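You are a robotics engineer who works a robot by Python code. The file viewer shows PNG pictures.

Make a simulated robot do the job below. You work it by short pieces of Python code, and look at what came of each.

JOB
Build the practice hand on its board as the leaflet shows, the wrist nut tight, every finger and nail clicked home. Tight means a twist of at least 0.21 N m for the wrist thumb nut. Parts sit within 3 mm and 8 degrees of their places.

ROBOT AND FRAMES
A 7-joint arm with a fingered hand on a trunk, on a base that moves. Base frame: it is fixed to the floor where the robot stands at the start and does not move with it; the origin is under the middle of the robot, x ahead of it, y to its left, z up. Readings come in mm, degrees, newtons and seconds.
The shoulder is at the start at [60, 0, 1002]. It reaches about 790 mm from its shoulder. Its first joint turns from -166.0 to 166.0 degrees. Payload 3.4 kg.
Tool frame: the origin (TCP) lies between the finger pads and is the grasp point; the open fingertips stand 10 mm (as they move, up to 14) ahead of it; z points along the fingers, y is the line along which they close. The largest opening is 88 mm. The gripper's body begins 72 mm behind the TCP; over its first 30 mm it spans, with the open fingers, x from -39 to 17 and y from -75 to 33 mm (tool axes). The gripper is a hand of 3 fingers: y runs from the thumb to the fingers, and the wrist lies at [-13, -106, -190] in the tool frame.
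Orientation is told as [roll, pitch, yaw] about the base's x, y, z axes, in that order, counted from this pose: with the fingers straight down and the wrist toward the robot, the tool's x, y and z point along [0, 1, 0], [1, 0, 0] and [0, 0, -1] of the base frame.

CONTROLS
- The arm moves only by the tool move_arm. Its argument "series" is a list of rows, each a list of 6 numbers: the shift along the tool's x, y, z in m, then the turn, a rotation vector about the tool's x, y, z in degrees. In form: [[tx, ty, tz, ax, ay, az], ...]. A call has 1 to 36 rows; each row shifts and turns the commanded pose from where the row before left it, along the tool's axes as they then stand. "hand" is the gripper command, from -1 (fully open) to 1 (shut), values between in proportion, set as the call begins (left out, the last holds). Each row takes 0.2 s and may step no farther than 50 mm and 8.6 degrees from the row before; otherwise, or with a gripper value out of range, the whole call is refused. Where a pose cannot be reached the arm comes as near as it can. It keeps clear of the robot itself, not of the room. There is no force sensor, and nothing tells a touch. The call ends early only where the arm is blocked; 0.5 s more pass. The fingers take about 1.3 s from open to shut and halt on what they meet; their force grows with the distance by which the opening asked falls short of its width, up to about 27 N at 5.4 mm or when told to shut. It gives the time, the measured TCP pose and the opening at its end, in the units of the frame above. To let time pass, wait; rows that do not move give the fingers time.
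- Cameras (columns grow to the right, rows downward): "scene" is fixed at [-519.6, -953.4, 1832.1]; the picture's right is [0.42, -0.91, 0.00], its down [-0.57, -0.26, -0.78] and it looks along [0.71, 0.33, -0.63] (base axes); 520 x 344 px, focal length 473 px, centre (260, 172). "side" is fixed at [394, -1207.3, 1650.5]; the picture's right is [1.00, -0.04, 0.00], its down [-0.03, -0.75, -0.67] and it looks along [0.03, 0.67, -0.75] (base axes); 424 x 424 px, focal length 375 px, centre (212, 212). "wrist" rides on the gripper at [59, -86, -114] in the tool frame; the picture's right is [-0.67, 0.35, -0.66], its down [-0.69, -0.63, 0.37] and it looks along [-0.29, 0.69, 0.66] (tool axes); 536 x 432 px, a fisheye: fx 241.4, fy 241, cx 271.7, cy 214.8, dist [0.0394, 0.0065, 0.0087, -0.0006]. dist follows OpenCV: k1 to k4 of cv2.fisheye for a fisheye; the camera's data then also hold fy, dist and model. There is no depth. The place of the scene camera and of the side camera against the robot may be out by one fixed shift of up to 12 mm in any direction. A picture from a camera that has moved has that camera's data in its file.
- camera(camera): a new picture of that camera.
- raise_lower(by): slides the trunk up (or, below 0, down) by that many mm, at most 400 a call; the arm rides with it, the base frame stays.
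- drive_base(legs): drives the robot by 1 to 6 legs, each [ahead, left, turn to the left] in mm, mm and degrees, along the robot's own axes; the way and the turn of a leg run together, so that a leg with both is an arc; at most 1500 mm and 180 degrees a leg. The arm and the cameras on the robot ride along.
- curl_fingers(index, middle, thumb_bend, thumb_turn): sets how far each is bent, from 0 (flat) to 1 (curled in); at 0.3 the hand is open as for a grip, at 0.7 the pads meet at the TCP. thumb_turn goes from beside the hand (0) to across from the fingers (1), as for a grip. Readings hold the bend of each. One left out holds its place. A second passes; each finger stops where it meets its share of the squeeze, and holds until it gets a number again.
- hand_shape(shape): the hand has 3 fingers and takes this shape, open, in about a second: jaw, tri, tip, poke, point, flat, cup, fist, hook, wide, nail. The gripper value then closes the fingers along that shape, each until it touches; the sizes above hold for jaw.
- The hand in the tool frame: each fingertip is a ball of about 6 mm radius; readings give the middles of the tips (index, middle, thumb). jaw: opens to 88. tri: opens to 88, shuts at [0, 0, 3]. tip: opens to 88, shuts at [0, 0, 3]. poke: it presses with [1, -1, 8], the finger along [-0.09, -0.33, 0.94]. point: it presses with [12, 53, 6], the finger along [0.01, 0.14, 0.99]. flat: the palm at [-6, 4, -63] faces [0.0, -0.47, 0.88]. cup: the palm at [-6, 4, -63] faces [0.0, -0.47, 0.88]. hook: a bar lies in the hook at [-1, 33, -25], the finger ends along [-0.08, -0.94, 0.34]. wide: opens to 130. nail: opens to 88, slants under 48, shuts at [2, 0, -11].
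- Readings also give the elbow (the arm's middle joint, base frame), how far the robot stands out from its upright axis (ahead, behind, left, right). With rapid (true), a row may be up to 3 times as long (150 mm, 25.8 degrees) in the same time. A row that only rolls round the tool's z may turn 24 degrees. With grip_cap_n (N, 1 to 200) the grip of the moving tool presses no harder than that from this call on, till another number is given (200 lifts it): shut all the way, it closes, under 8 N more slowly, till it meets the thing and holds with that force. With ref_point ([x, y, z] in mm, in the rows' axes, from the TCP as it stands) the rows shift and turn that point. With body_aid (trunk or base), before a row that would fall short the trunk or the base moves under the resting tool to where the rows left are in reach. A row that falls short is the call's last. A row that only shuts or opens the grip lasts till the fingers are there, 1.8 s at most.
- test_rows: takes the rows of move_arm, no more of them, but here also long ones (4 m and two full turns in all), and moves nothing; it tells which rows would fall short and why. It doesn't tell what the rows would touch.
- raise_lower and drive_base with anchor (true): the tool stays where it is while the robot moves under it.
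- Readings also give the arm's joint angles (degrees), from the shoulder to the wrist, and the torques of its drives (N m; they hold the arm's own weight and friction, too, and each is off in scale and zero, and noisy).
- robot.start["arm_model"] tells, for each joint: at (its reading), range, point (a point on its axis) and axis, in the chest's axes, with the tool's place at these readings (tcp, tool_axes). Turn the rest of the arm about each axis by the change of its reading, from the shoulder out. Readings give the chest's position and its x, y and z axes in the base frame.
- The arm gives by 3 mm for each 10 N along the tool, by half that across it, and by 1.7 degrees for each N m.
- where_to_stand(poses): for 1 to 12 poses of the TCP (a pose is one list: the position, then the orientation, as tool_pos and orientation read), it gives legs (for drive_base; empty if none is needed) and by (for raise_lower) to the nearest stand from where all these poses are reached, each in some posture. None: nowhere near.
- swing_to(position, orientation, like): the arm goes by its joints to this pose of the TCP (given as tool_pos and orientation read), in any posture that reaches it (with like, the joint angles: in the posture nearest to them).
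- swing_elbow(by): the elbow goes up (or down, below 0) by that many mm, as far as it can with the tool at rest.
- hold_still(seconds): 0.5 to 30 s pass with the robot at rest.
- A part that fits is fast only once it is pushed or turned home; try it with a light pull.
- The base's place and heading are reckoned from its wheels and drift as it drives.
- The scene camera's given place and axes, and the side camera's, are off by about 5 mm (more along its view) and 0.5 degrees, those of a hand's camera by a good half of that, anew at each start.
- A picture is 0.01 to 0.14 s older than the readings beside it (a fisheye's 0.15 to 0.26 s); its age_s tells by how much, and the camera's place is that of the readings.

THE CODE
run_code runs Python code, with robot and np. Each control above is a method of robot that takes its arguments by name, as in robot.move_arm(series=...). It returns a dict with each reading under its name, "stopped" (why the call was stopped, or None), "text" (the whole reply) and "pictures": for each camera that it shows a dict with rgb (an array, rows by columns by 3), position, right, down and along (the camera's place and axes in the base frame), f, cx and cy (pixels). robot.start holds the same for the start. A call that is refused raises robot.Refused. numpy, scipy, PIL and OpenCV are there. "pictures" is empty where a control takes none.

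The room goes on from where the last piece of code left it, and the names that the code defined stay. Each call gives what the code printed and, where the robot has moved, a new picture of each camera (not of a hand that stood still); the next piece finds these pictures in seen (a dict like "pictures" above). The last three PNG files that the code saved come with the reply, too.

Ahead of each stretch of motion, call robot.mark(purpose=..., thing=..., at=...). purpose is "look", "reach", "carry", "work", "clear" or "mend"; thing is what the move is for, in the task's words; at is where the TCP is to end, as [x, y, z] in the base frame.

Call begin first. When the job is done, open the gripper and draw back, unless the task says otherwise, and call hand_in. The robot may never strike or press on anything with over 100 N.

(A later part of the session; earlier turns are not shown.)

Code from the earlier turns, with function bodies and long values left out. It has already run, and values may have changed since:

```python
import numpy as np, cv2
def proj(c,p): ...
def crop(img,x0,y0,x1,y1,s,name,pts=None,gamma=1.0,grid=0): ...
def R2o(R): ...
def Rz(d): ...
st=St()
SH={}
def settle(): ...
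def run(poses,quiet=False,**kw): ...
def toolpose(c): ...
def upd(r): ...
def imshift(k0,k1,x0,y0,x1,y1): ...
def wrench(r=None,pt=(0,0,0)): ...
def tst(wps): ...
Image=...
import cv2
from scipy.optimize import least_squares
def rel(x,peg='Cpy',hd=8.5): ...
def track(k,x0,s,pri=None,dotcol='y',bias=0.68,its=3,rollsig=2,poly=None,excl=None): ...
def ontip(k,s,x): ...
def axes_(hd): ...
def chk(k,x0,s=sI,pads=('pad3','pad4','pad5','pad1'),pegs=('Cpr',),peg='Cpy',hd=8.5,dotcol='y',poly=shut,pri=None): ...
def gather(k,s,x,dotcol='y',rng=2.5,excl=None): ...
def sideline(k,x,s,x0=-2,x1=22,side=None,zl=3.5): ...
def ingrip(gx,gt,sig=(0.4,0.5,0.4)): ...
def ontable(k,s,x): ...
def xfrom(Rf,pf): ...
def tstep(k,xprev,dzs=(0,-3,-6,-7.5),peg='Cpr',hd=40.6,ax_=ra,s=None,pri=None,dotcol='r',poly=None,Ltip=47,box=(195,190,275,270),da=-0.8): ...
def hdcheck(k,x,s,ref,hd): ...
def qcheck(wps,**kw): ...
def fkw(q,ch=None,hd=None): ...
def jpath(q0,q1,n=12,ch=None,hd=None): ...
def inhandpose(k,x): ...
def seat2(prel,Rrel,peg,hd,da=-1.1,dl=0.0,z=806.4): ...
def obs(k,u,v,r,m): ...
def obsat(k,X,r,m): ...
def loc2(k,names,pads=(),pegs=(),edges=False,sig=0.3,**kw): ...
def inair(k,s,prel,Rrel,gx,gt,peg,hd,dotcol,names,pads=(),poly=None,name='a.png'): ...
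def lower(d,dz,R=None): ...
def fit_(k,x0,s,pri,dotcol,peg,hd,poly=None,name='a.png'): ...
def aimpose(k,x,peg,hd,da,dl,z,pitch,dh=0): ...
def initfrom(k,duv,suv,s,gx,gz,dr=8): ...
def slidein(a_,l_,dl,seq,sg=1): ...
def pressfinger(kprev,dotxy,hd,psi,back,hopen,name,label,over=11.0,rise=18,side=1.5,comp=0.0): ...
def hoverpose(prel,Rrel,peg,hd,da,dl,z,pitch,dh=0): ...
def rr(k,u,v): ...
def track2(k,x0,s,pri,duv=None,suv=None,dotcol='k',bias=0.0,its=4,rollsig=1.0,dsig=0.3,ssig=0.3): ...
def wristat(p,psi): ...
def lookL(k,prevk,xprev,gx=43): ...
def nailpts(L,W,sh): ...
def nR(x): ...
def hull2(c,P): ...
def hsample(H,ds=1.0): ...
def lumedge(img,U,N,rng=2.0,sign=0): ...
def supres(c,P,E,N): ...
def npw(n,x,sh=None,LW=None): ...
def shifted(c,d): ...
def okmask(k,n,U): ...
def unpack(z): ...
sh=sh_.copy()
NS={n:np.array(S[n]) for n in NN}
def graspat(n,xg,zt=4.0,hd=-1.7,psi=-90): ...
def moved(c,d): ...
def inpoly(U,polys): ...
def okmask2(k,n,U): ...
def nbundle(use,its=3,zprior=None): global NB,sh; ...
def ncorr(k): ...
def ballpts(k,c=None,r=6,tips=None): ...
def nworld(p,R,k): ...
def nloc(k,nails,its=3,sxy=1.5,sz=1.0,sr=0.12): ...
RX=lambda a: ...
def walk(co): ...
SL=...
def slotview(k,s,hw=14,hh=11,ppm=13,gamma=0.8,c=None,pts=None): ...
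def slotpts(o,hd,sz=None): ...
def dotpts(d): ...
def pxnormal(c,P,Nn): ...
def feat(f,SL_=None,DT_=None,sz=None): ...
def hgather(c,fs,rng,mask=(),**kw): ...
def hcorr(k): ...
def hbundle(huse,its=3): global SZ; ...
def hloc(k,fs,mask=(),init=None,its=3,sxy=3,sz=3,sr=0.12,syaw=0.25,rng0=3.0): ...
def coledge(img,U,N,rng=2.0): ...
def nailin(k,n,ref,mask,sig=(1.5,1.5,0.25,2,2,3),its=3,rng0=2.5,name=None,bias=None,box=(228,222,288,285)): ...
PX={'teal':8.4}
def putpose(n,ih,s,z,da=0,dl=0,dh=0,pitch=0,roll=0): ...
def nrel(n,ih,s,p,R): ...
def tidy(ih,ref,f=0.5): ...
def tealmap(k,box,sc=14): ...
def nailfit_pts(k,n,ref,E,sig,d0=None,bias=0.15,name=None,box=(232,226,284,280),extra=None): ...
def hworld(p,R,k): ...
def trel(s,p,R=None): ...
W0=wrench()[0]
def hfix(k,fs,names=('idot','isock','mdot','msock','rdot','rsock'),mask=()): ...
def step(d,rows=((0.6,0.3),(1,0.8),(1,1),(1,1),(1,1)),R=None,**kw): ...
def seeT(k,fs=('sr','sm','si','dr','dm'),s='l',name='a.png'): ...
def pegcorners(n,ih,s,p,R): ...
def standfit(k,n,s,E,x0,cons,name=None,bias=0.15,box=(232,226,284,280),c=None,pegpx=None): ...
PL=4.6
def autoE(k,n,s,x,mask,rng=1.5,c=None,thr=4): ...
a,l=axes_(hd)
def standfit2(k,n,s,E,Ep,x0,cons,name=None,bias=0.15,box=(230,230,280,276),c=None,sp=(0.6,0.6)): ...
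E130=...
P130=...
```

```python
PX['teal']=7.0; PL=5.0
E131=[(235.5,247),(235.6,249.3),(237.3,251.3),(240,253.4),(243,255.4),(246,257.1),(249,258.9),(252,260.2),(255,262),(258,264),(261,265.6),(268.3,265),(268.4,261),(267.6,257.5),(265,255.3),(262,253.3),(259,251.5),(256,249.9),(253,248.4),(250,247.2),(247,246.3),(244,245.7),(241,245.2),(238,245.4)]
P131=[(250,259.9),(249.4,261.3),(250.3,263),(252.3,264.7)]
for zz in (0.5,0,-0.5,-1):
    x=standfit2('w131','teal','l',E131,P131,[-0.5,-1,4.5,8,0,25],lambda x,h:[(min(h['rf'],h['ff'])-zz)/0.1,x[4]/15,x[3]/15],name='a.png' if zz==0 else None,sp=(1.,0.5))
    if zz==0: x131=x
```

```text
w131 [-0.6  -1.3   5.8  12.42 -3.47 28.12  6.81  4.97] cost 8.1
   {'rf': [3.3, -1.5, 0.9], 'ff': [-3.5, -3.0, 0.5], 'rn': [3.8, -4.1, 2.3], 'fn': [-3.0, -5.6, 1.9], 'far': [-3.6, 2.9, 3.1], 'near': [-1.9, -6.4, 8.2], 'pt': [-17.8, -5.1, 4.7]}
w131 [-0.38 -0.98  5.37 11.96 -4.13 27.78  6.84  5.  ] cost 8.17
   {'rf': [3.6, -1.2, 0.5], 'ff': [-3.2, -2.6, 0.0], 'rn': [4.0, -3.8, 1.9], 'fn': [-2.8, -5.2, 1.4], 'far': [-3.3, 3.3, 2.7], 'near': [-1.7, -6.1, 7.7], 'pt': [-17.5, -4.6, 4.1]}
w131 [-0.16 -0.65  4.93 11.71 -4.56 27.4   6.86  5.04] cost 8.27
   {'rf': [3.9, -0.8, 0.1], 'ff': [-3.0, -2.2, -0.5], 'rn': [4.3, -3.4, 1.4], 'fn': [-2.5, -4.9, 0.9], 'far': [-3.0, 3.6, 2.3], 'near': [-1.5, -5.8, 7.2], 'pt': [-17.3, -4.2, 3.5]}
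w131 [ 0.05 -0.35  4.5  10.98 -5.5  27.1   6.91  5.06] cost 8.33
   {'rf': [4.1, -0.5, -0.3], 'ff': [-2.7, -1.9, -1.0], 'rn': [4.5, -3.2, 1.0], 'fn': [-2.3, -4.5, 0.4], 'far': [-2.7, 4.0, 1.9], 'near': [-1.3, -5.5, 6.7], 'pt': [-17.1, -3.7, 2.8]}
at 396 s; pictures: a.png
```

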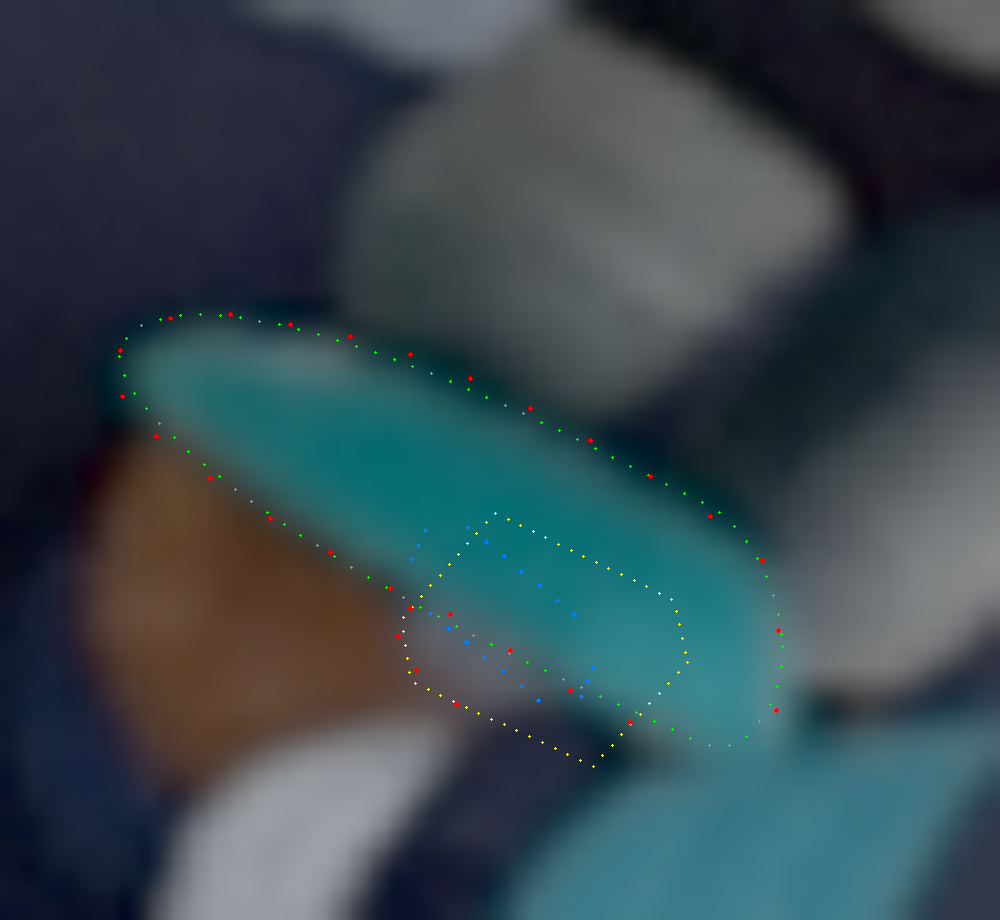

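```python
def tiltabout(p0_,R_,q,ang):
    """turn about the tool's x through the tool point q; ang>0 raises the thumb"""
    Rn=R_@RX(ang); return p0_+R_@np.array(q)-Rn@np.array(q),Rn
for ang in (10,15,20,25,30):
    pp,RR=tiltabout(st.cp,st.cR,(0,8.3,3.1),ang)
    print(ang,np.round(pp+RR@np.array([0,-15.8,2.3])-(st.cp+st.cR@np.array([0,-15.8,2.3])),1),qcheck([(pp,RR)])[0]); tst([(pp,RR)])
```

```text
10 [0.2 0.3 4.2] min clearance 73 ('fore', 'fanleaf') at [715.0, 283.0, 827.0] | end 73 ('fore', 'fanleaf') ik err 0.0 q [-33.  72.  17.  45.  -5.  39. -24.] elbow [ 482.   -0. 1130.]
every row is in reach
15 [0.4 0.7 6.2] min clearance 65 ('fore', 'fanleaf') at [715.0, 284.0, 828.0] | end 65 ('fore', 'fanleaf') ik err 0.0 q [-37.  80.  15.  27.  -6.  52. -23.] elbow [ 476.   15. 1093.]
every row is in reach
20 [0.7 1.3 8.2] min clearance 57 ('fore', 'fanleaf') at [716.0, 284.0, 828.0] | end 57 ('fore', 'fanleaf') ik err 10.8 q [-39.  87.  16.  14.  -9.  62. -21.] elbow [ 468.   24. 1062.]
every row is in reach
25 [ 1.1  2.  10.2] min clearance 51 ('fore', 'fanleaf') at [716.0, 284.0, 829.0] | end 51 ('fore', 'fanleaf') ik err 25.3 q [-39.  86.  19.  14. -14.  65. -19.] elbow [ 466.   26. 1064.]
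would fall short: row 5 (row 5: the arm is stretched; short by 2.0 mm and 4.0 degrees; no clear posture reaches the last pose from here; it does with the base 71.0 mm ahead and 71.0 to the left; it does with the tool turned by [21.0, -22.0, 0.0] degrees about the base axes; with body_aid the robot l
30 [ 1.6  2.9 12. ] min clearance 46 ('fore', 'fanleaf') at [716.0, 285.0, 830.0] | end 46 ('fore', 'fanleaf') ik err 39.9 q [-40.  86.  22.  14. -19.  69. -18.] elbow [ 464.   28. 1065.]
would fall short: row 4, 5 (row 4: the arm is stretched; short by 2.0 mm and 5.0 degrees; no clear posture reaches the last pose from here; it does with the base 71.0 mm ahead and 71.0 to the left; it does with the tool turned by [21.0, -22.0, 0.0] degrees about the base axes; with body_aid the robo
at 396 s; pictures: scene, wrist, side
```

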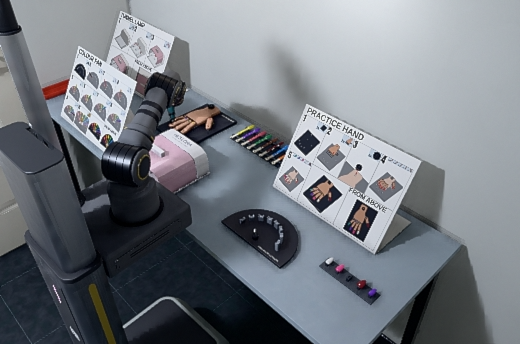

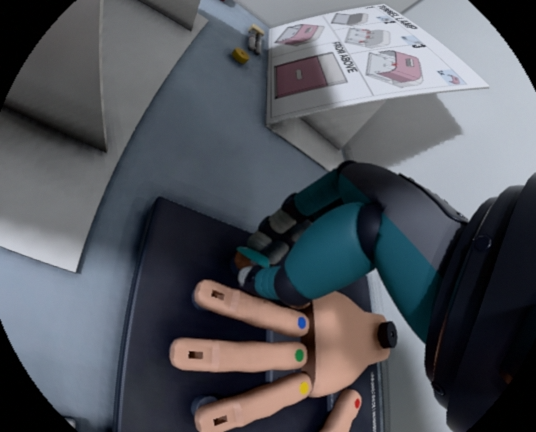

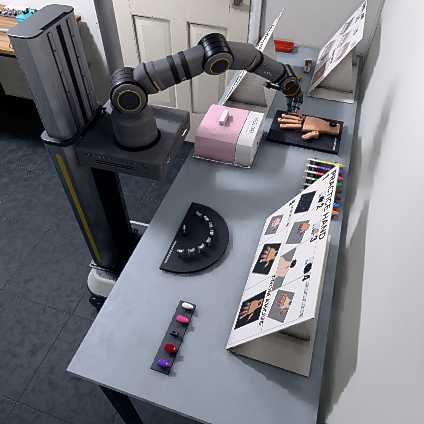

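```python
def tiltstep(ang,yaw,d,q=(4.8,7.8,3.2),fr=(0.2,0.5,0.8,1,1,1,1)):
    pa,Ra=st.cp.copy(),st.cR.copy(); q=np.array(q); c_=pa+Ra@q; ps=[]
    for f in fr:
        Rn=Rz(yaw*f)@Ra@RX(ang*f); ps.append((c_+np.array(d)*f-Rn@q,Rn))
    run(ps,quiet=True)
def balls(k,s='l',tips=None):
    p,R=toolpose(hcorr(k)); return [trel(s,p+R@np.array(t)).round(1).tolist() for t in (tips or [(4.8,7.8,3.2),(-8.5,8.8,3.1),(-0.7,-16,2.0)])]
print(balls('w131'))
tiltstep(5,3,-1.2*a+[0,0,-0.4])
p,R=seeT('w132',name='b.png'); print(balls('w132'))
crop(SH['w132']['rgb']*1.0,230,238,273,274,24,'a.png',gamma=0.55,grid=5)
```

```text
[[-6.1, 8.0, 5.2], [7.2, 8.2, 5.2], [-1.9, -16.1, 5.8]]
[[4.8, 7.8, 4.6], [-8.1, 8.8, 3.1], [-0.7, -15.5, 1.5]] 9.4 F [-2.7 -2.7  1.3] read-cmd [-0.52  0.43  0.07] t 397.8
hloc w132 [-0.05 -0.01  0.01 -0.04  0.05  0.  ] rms 0.41 tool [714.74 283.92 826.79] [ 0.47  3.22 65.84] [20, 20, 20, 20, 20]
tool rel [-1.7   0.32  8.73]
[[-6.5, 7.9, 5.1], [6.8, 8.9, 5.1], [-1.0, -15.8, 7.6]]
at 398 s; pictures: scene, wrist, side, b.png, a.png
```

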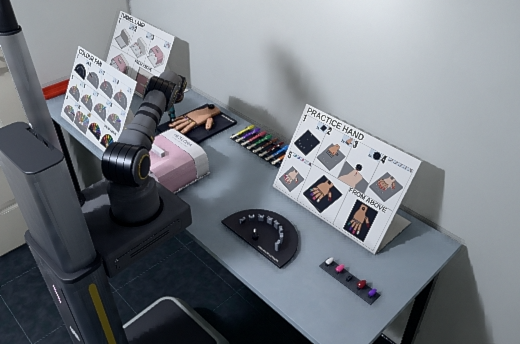

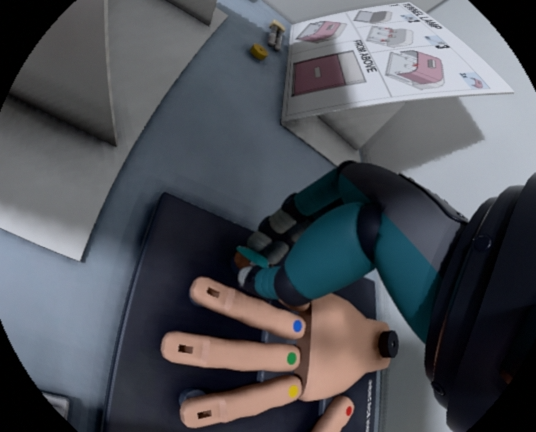

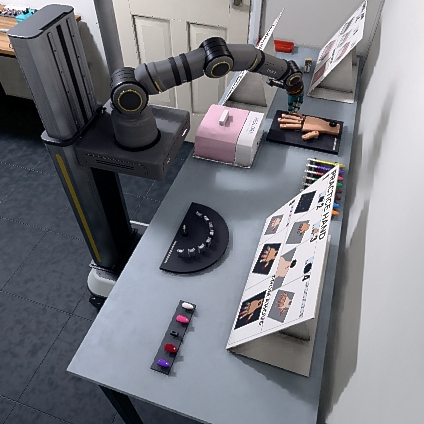

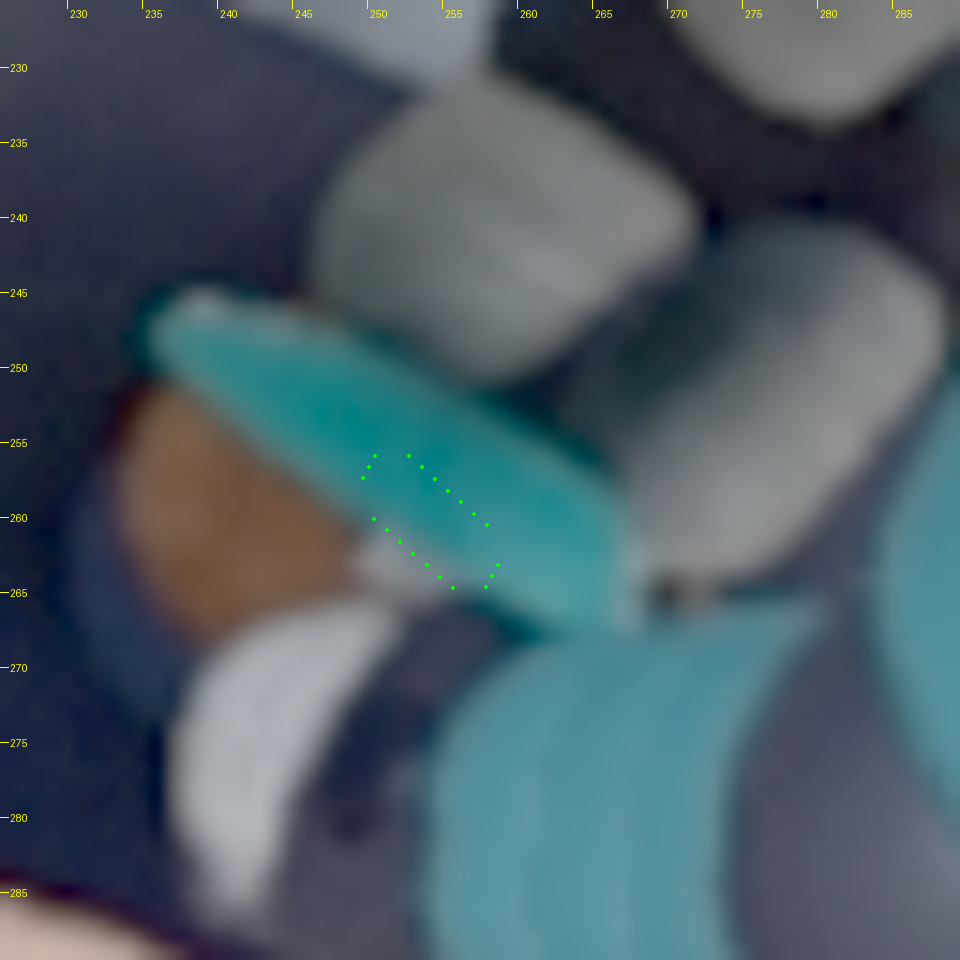

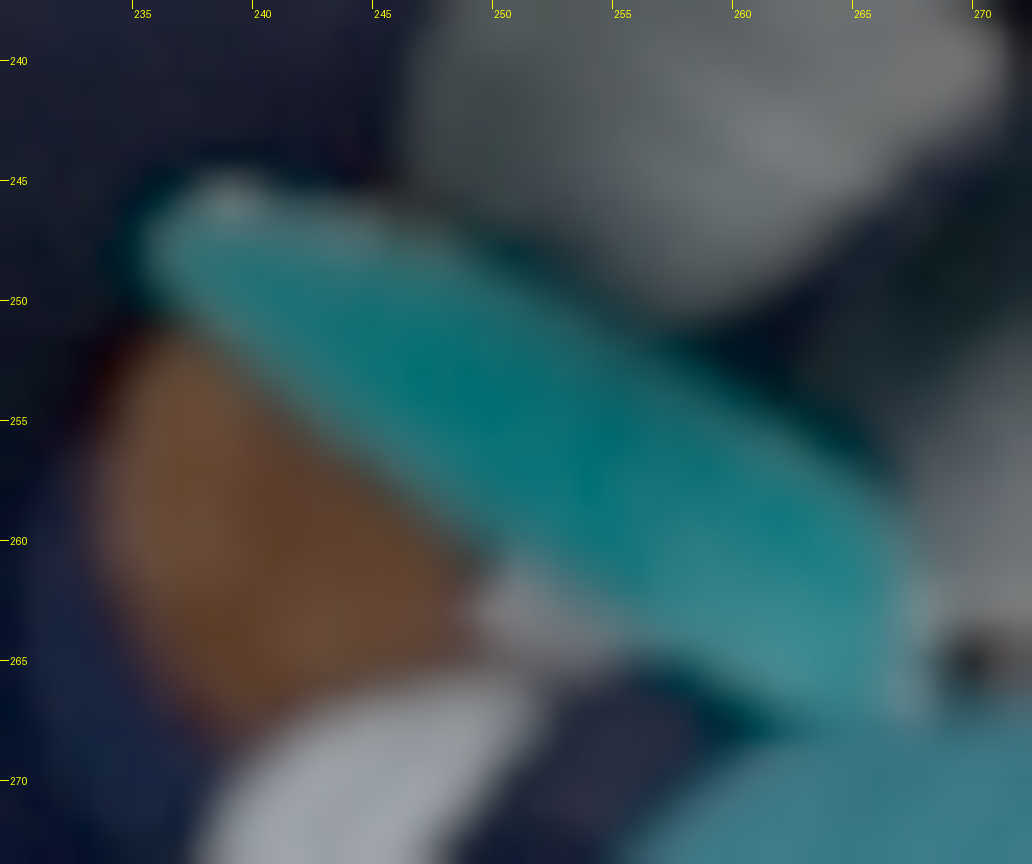

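```python
E132=[(235.3,246.6),(235.4,249),(237,251.1),(240,253.7),(243,256),(246,258.2),(249,260.2),(252,261.7),(255,263.5),(267.3,265.5),(267.4,262),(266.8,258.8),(264.5,256.4),(262,254.7),(259,252.9),(256,251.1),(253,249.4),(250,247.9),(247,246.8),(244,245.8),(241,245.1),(238,244.8)]
P132=[(249.8,261.3),(249,262.8),(250,264.3),(252,265.4)]
for zz in (0,):
    x=standfit2('w132','teal','l',E132,P132,[-0.5,-1,4.5,8,0,25],lambda x,h:[(min(h['rf'],h['ff'])-zz)/0.1,x[4]/15,x[3]/15],name='a.png' if zz==0 else None,sp=(1.,0.5))
    if zz==0: x132=x
```

```text
w132 [ 0.18 -0.93  5.1  12.04 -2.5  30.39  6.49  4.86] cost 3.78
   {'rf': [4.1, -1.3, 0.3], 'ff': [-2.8, -2.8, -0.0], 'rn': [4.5, -3.8, 1.8], 'fn': [-2.3, -5.3, 1.5], 'far': [-3.1, 3.1, 2.3], 'near': [-1.4, -6.0, 7.7], 'pt': [-17.3, -4.7, 4.3]}
at 398 s; pictures: a.png
```

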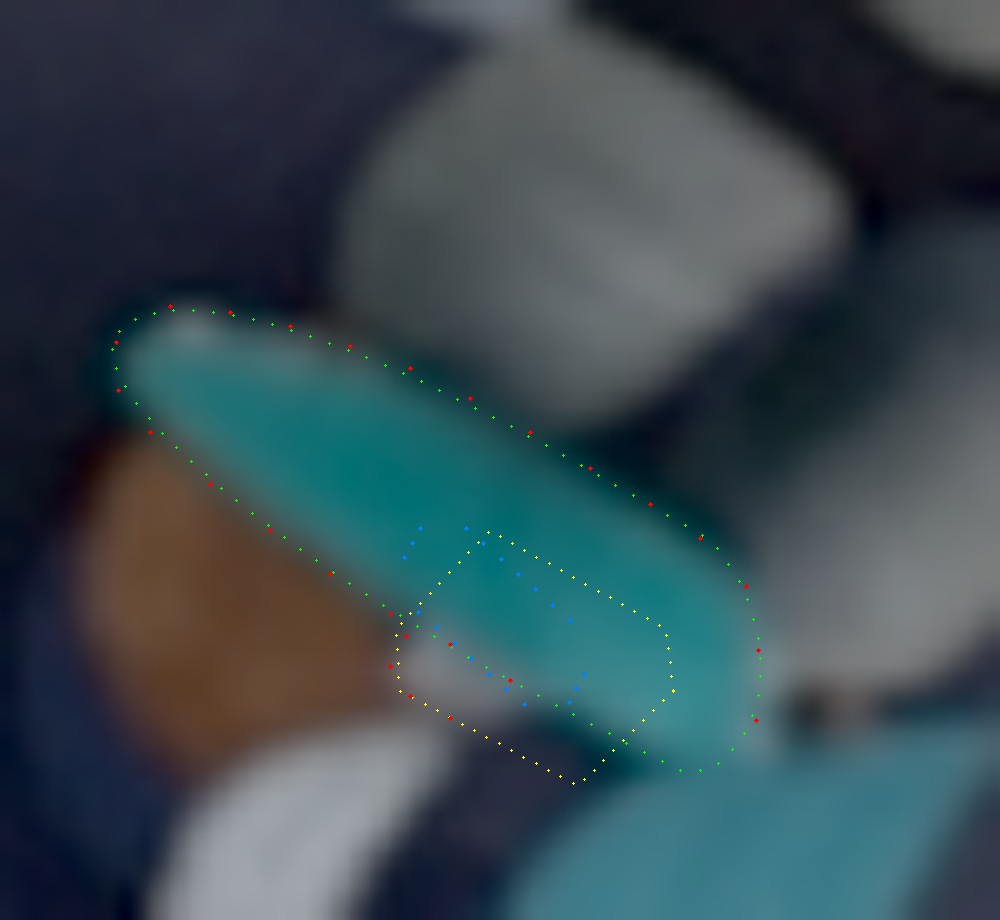

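```python
tiltstep(5.5,4,-1.6*a-0.1*l+[0,0,-0.6])
p,R=seeT('w133',name='b.png'); print(balls('w133'))
crop(SH['w133']['rgb']*1.0,230,238,273,274,24,'a.png',gamma=0.55,grid=5)
```

```text
[[4.8, 7.8, 4.6], [-8.1, 8.8, 3.1], [-0.7, -15.5, 1.5]] 9.1 F [-1.4 -1.2  0.7] read-cmd [-0.78 -0.76  1.76] t 399.3
hloc w133 [-0.14 -0.03  0.14  0.02 -0.03  0.03] rms 0.41 tool [713.77 284.58 827.38] [ 0.05  8.78 69.75] [20, 20, 20, 20, 20]
tool rel [-2.86  0.52  9.31]
[[-8.2, 7.4, 5.0], [5.0, 9.3, 4.9], [-1.0, -15.5, 9.8]]
at 399 s; pictures: scene, wrist, side, b.png, a.png
```

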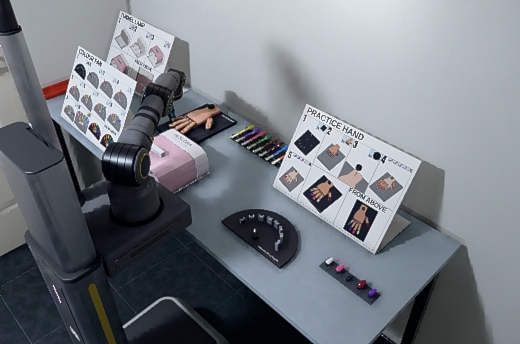

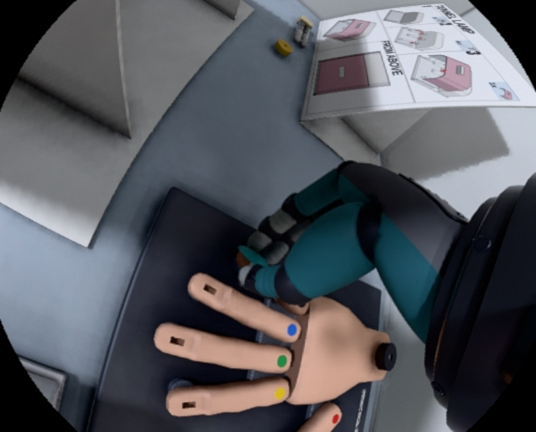

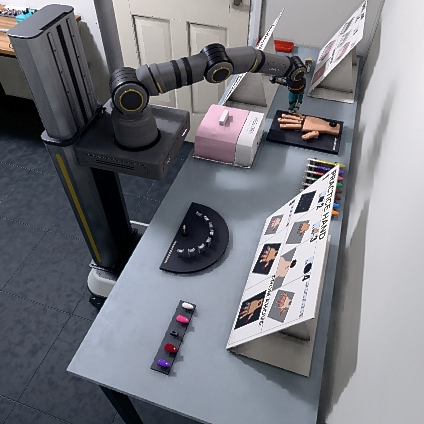

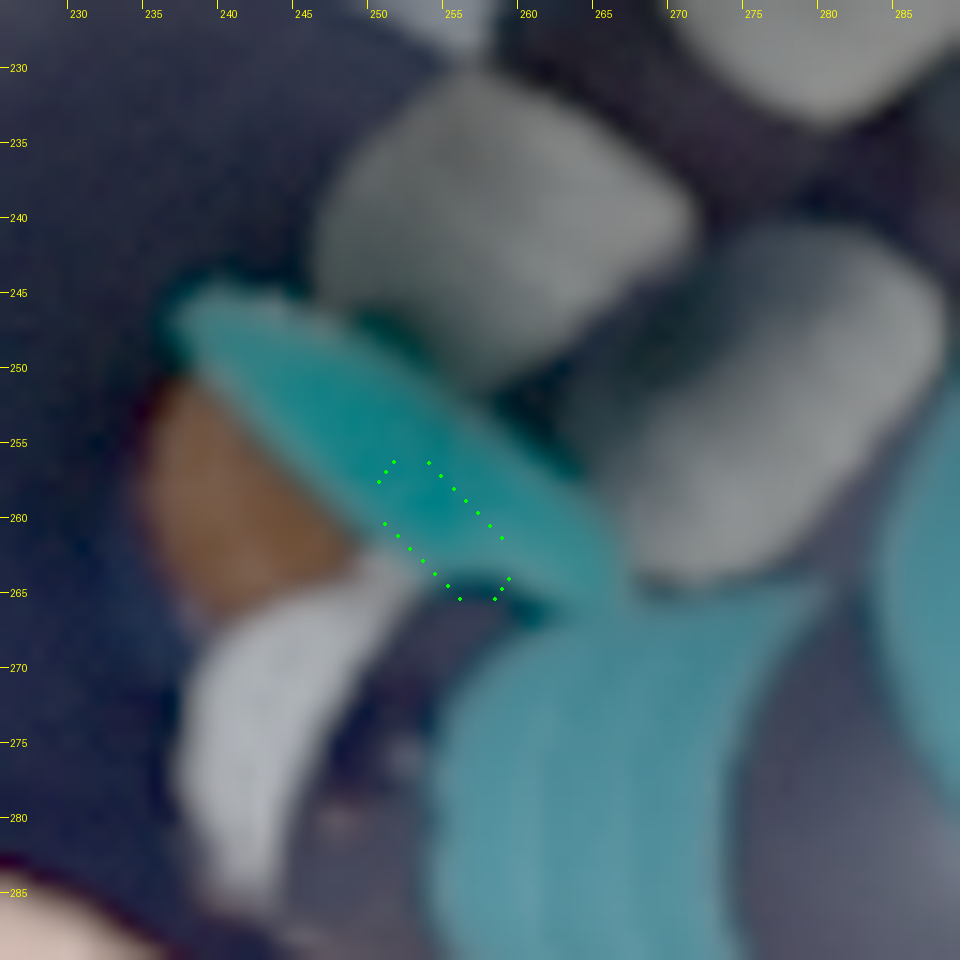

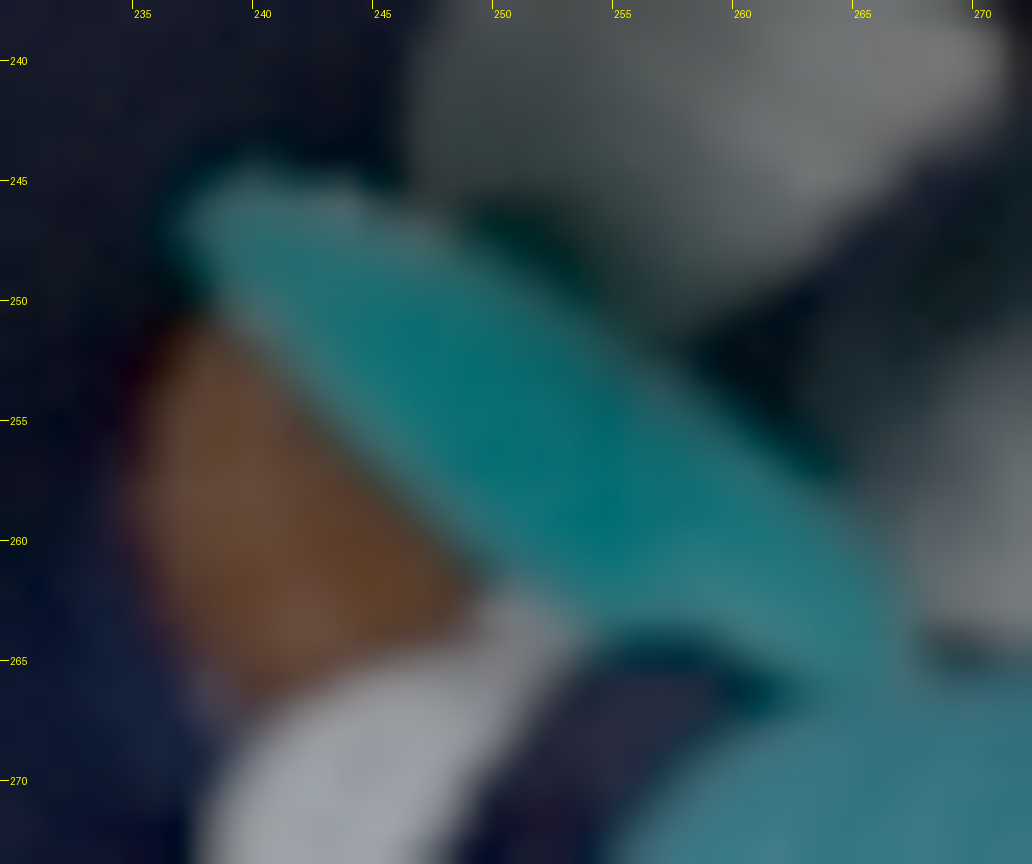

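```python
E133=[(236.7,246.3),(237,248.5),(238.7,250.8),(241,253.3),(243.5,255.9),(246,258.3),(248.5,260.6),(252,262.8),(267.2,264),(266.5,260.8),(264.3,257.9),(262,256),(259,253.8),(256,251.5),(253,249.2),(250,247.6),(247,246.2),(244,245),(241,244.5),(238.5,244.8)]
P133=[(249.7,262.2),(249,263.7)]
x133=standfit2('w133','teal','l',E133,P133,[-0.5,-1,4.5,8,0,25],lambda x,h:[(min(h['rf'],h['ff']))/0.1,x[4]/15,x[3]/15],name='a.png',sp=(1.,0.5))
for ang in (5,7,9): pp,RR=tiltabout(st.cp,st.cR,(0,8.3,3.1),ang); print(ang,qcheck([(pp,RR)])[0])
print(st.q)
```

```text
w133 [ 0.14 -1.18  5.02 11.55  1.67 31.41  6.34  4.85] cost 3.39
   {'rf': [3.7, -1.7, -0.0], 'ff': [-3.2, -3.1, 0.2], 'rn': [4.2, -4.2, 1.6], 'fn': [-2.6, -5.6, 1.8], 'far': [-3.5, 2.8, 2.3], 'near': [-1.5, -6.2, 7.9], 'pt': [-17.6, -4.8, 5.5]}
5 min clearance 66 ('fore', 'fanleaf') at [714.0, 285.0, 827.0] | end 66 ('fore', 'fanleaf') ik err 1.5 q [-38.  87.  19.  14.  -7.  59. -31.] elbow [ 471.   20. 1061.]
7 min clearance 63 ('fore', 'fanleaf') at [714.0, 285.0, 827.0] | end 63 ('fore', 'fanleaf') ik err 6.7 q [-38.  87.  19.  14.  -8.  61. -30.] elbow [ 470.   22. 1061.]
9 min clearance 59 ('fore', 'fanleaf') at [714.0, 285.0, 827.0] | end 59 ('fore', 'fanleaf') ik err 12.1 q [-39.  87.  19.  14. -10.  62. -29.] elbow [ 469.   23. 1062.]
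[-31.8  74.5  20.4  40.1  -5.2  42.7 -32.6]
at 399 s; pictures: a.png
```

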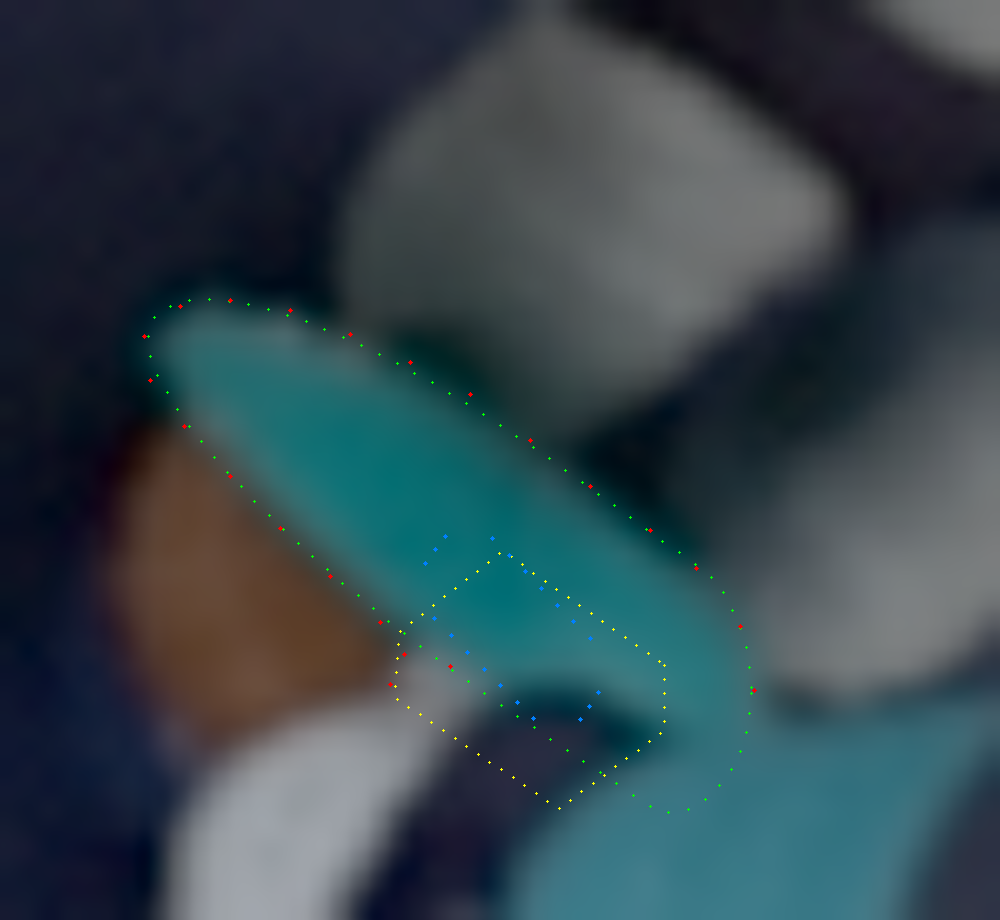

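```python
upd(robot.curl_fingers(thumb_bend=0.656)); settle(); print(st.r['bend'])
p,R=seeT('w134',name='b.png'); print(balls('w134'))
crop(SH['w134']['rgb']*1.0,230,238,273,274,24,'a.png',gamma=0.55,grid=5)
print(imshift('w133','w134',243,268,275,286),imshift('w133','w134',252,226,275,243))
```

```text
[0.67, 0.67, 0.64, 1.0]
[[4.8, 7.8, 4.6], [-8.1, 8.8, 3.1], [0.6, -13.5, 1.6]] 6.5 F [-1.7 -1.1  0.2] read-cmd [-0.91 -0.7   1.76] t 400.9
hloc w134 [-0.05 -0.04  0.02 -0.01  0.02  0.02] rms 0.44 tool [713.54 284.72 827.27] [ 0.08  8.76 69.72] [20, 20, 20, 20, 20]
tool rel [-3.13  0.56  9.21]
[[-8.4, 7.4, 4.9], [4.8, 9.4, 4.8], [-1.3, -15.5, 9.7]]
(array([ 0.91, -3.5 ]), 0.99) (array([0.01, 0.07]), 0.997)
at 401 s; pictures: scene, wrist, side, b.png, a.png
```

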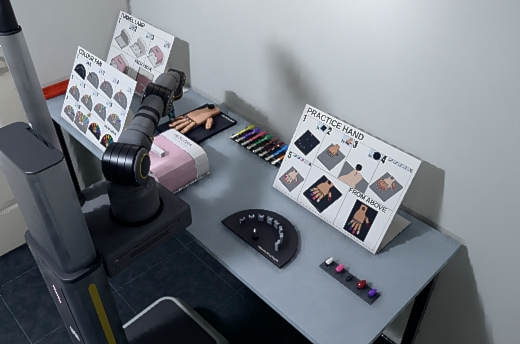

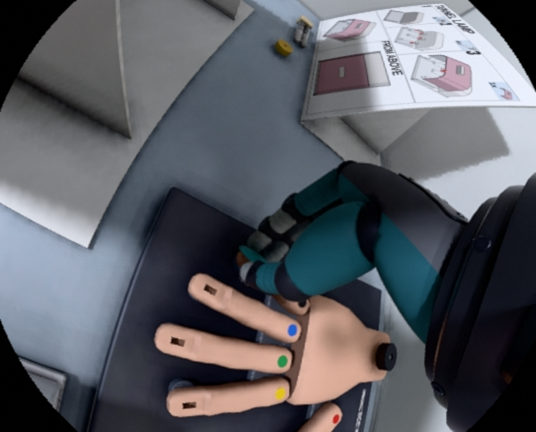

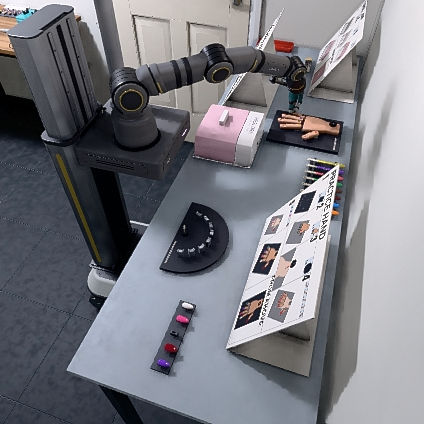

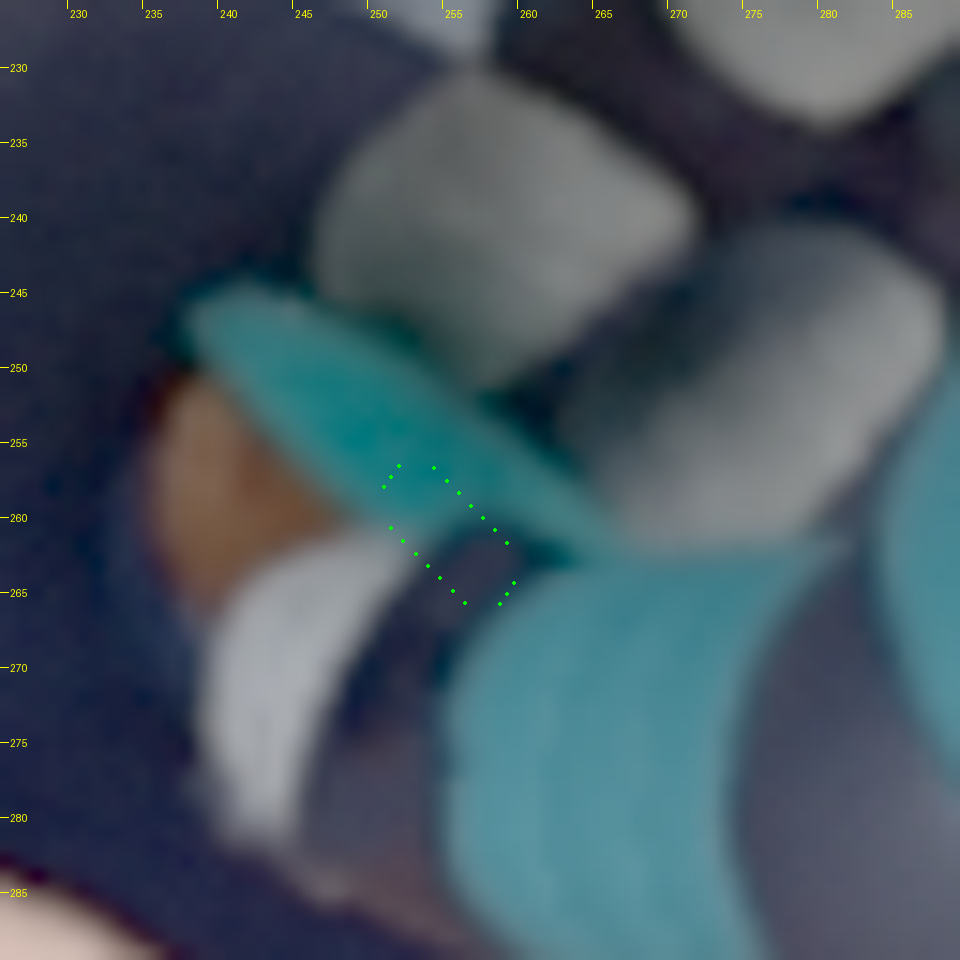

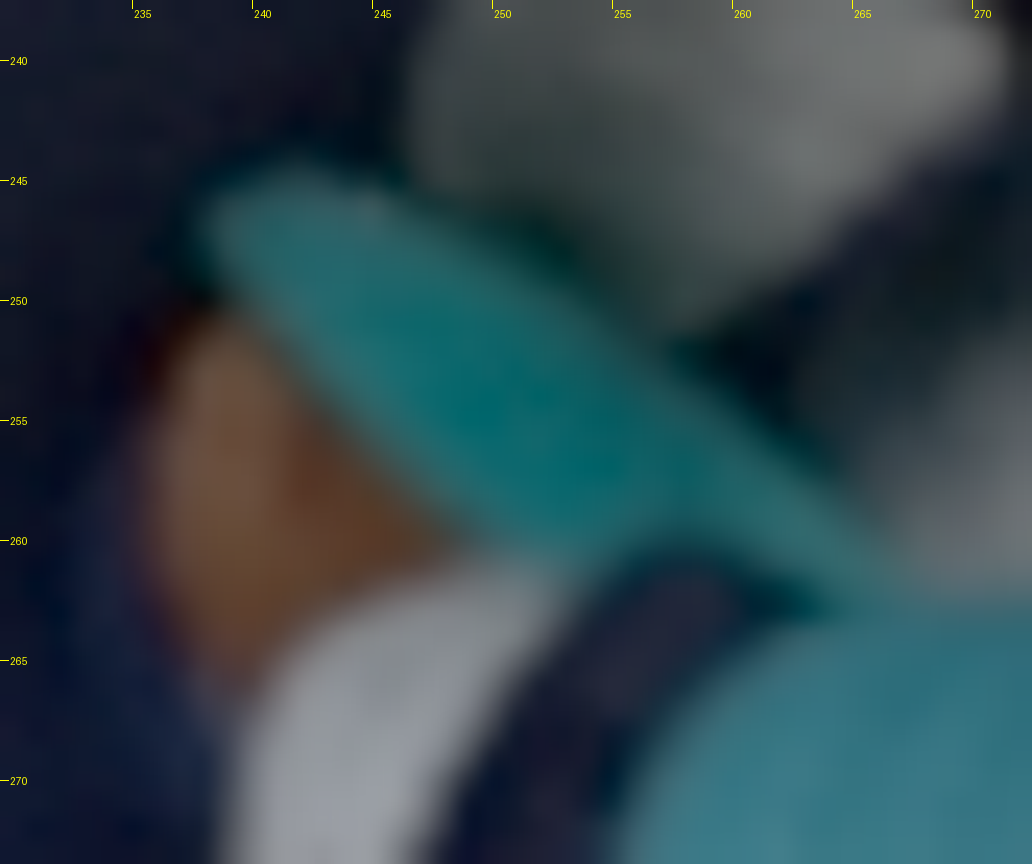

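```python
upd(robot.curl_fingers(thumb_bend=0.666)); print(st.r['bend'])
p,R=seeT('w135',name='b.png'); print(balls('w135'))
crop(SH['w135']['rgb']*1.0,230,238,273,274,24,'a.png',gamma=0.55,grid=5)
print(imshift('w134','w135',243,268,275,286),imshift('w134','w135',252,226,275,243),imshift('w134','w135',236,242,256,257))
```

```text
[0.67, 0.67, 0.65, 1.0]
[[4.8, 7.8, 4.6], [-8.1, 8.8, 3.1], [-0.3, -12.2, 1.8]] 5.6 F [-1.8 -1.6  0.7] read-cmd [-0.91 -0.7   1.76] t 401.7
hloc w135 [-0.07 -0.04  0.03  0.01 -0.01  0.04] rms 0.39 tool [713.53 284.68 827.31] [ 0.06  8.73 69.73] [20, 20, 20, 20, 20]
tool rel [-3.12  0.52  9.25]
[[-8.4, 7.4, 4.9], [4.8, 9.3, 4.8], [-1.3, -15.5, 9.7]]
(array([ 0.29, -1.08]), 0.994) (array([-0.02,  0.  ]), 0.998) (array([-0.04, -0.53]), 0.987)
at 402 s; pictures: scene, wrist, side, b.png, a.png
```

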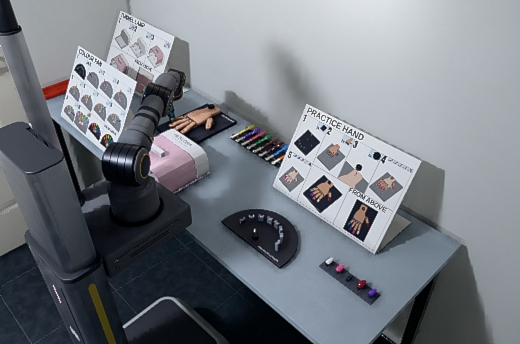

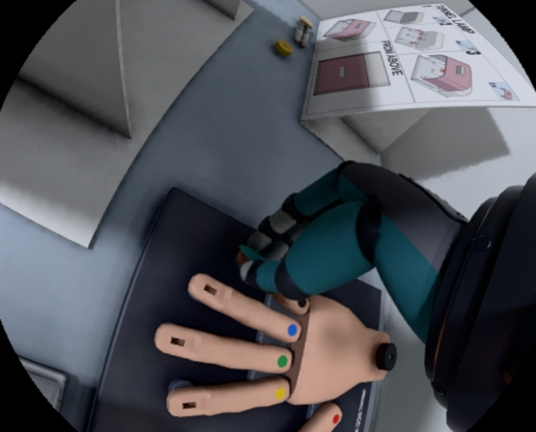

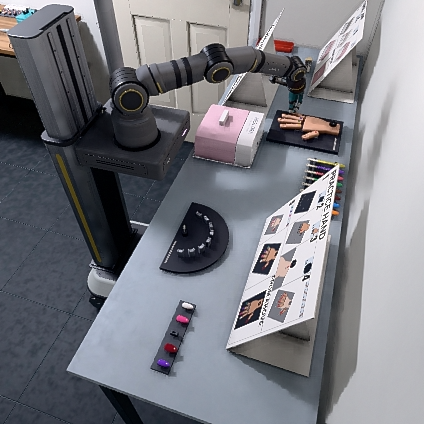

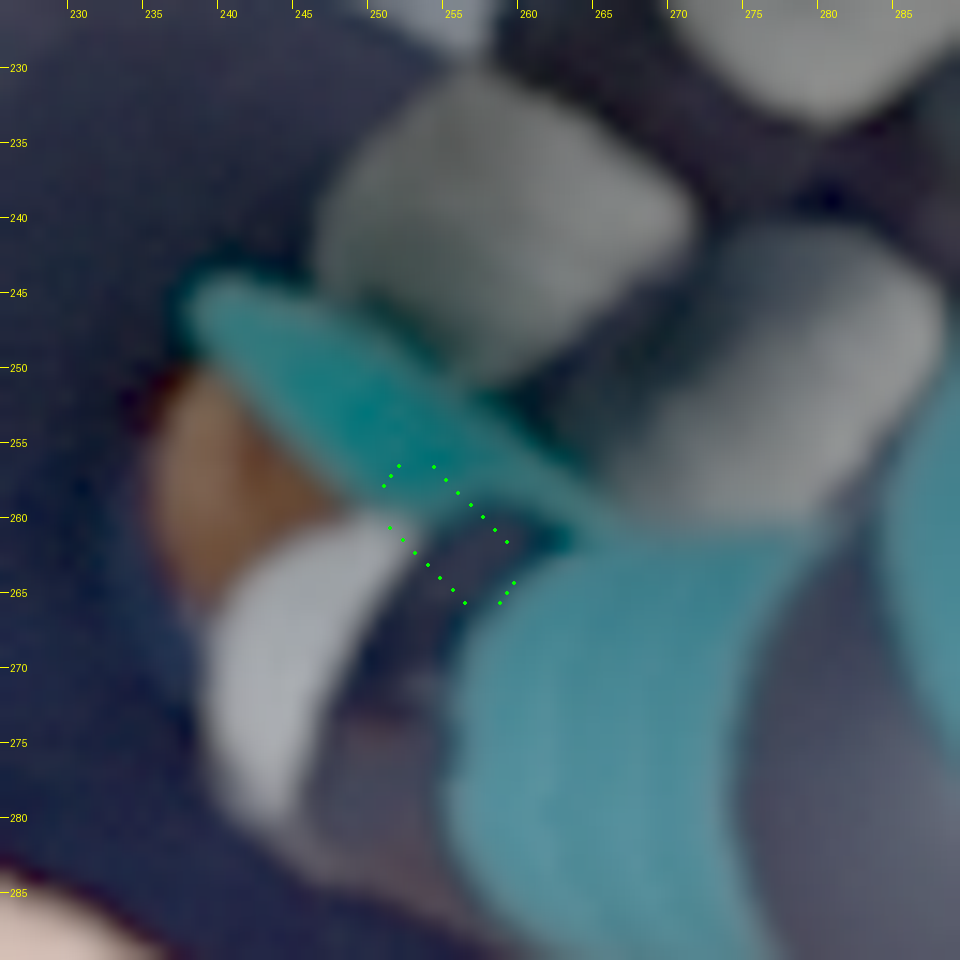

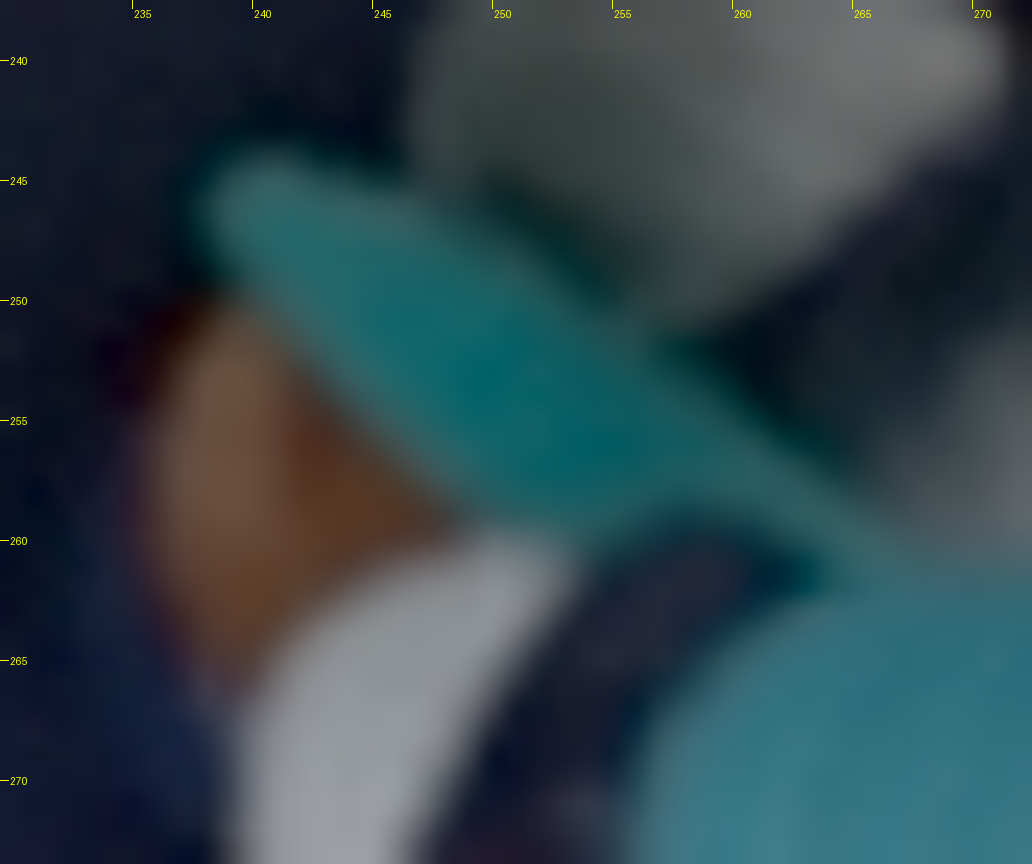

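```python
PX['teal']=6.4; PL=4.85
E135=[(237.6,245.7),(238,247.9),(239.7,250.2),(242,252.7),(244.5,255.2),(247,257.4),(249.2,259.2),(266.5,260),(264.3,257.7),(262,255.9),(259,253.6),(256,251.2),(253,248.9),(250,247.1),(247,245.7),(244,244.5),(241,243.8),(239,244.1)]
x135=standfit2('w135','teal','l',E135,[],x133[:6],lambda x,h:[h['rf']/0.2,h['ff']/0.2,(x[3]-10)/4,(x[5]-32)/2],name='a.png',sp=(0.01,0.01))
def x2ih(k,n,s,x):
    o,hd=SL[s]; a,l=axes_(hd); Rn=nR([0,0,0,hd+180+x[3],x[4],x[5]]); pn=o+x[0]*a+x[1]*l+[0,0,x[2]]-Rn@np.array([x[6],0,0]); p,R=toolpose(hcorr(k)); return R.T@(pn-p),R.T@Rn
ihT=x2ih('w135','teal','l',x135); print(ihT)
pt,Rt=putpose('teal',ihT,'l',PL+2.2,da=-0.5); print(trel('l',pt),R2o(Rt))
print([trel('l',pt+Rt@np.array(t)).round(1).tolist() for t in [(4.8,7.8,3.2),(-8.5,8.8,3.1),(-0.3,-11.5,2.0)]])
pc,Rc=hworld(pt,Rt,'w135'); print(qcheck([(pc,Rc)])[0]); tst([(pc,Rc)])
```

```text
w135 [ 0.2  -0.91  4.85  9.    0.46 34.14  6.4   4.85] cost 2.44
   {'rf': [3.8, -1.8, -0.0], 'ff': [-3.1, -2.9, 0.0], 'rn': [4.2, -4.3, 1.6], 'fn': [-2.7, -5.4, 1.7], 'far': [-3.1, 3.1, 1.8], 'near': [-1.6, -5.7, 7.9], 'pt': [-17.6, -3.7, 5.0]}
(array([-9.59, -0.4 ,  4.55]), array([[ 1.  , -0.08,  0.04],
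       [-0.09, -0.9 ,  0.43],
       [ 0.01, -0.43, -0.9 ]]))
[-3.59 -0.86 11.75] [  2.76 -25.31  60.19]
[[-7.7, 7.9, 12.4], [5.6, 7.7, 12.3], [-4.3, -10.4, 5.0]]
min clearance 11 ('cam', 'lamp') at [713.0, 283.0, 829.0] | end 11 ('cam', 'lamp') ik err 0.0 q [  1.  77.  53.  82. -14. -10. -48.] elbow [ 532. -123. 1116.]
every row is in reach
at 402 s; pictures: scene, wrist, side, a.png
```

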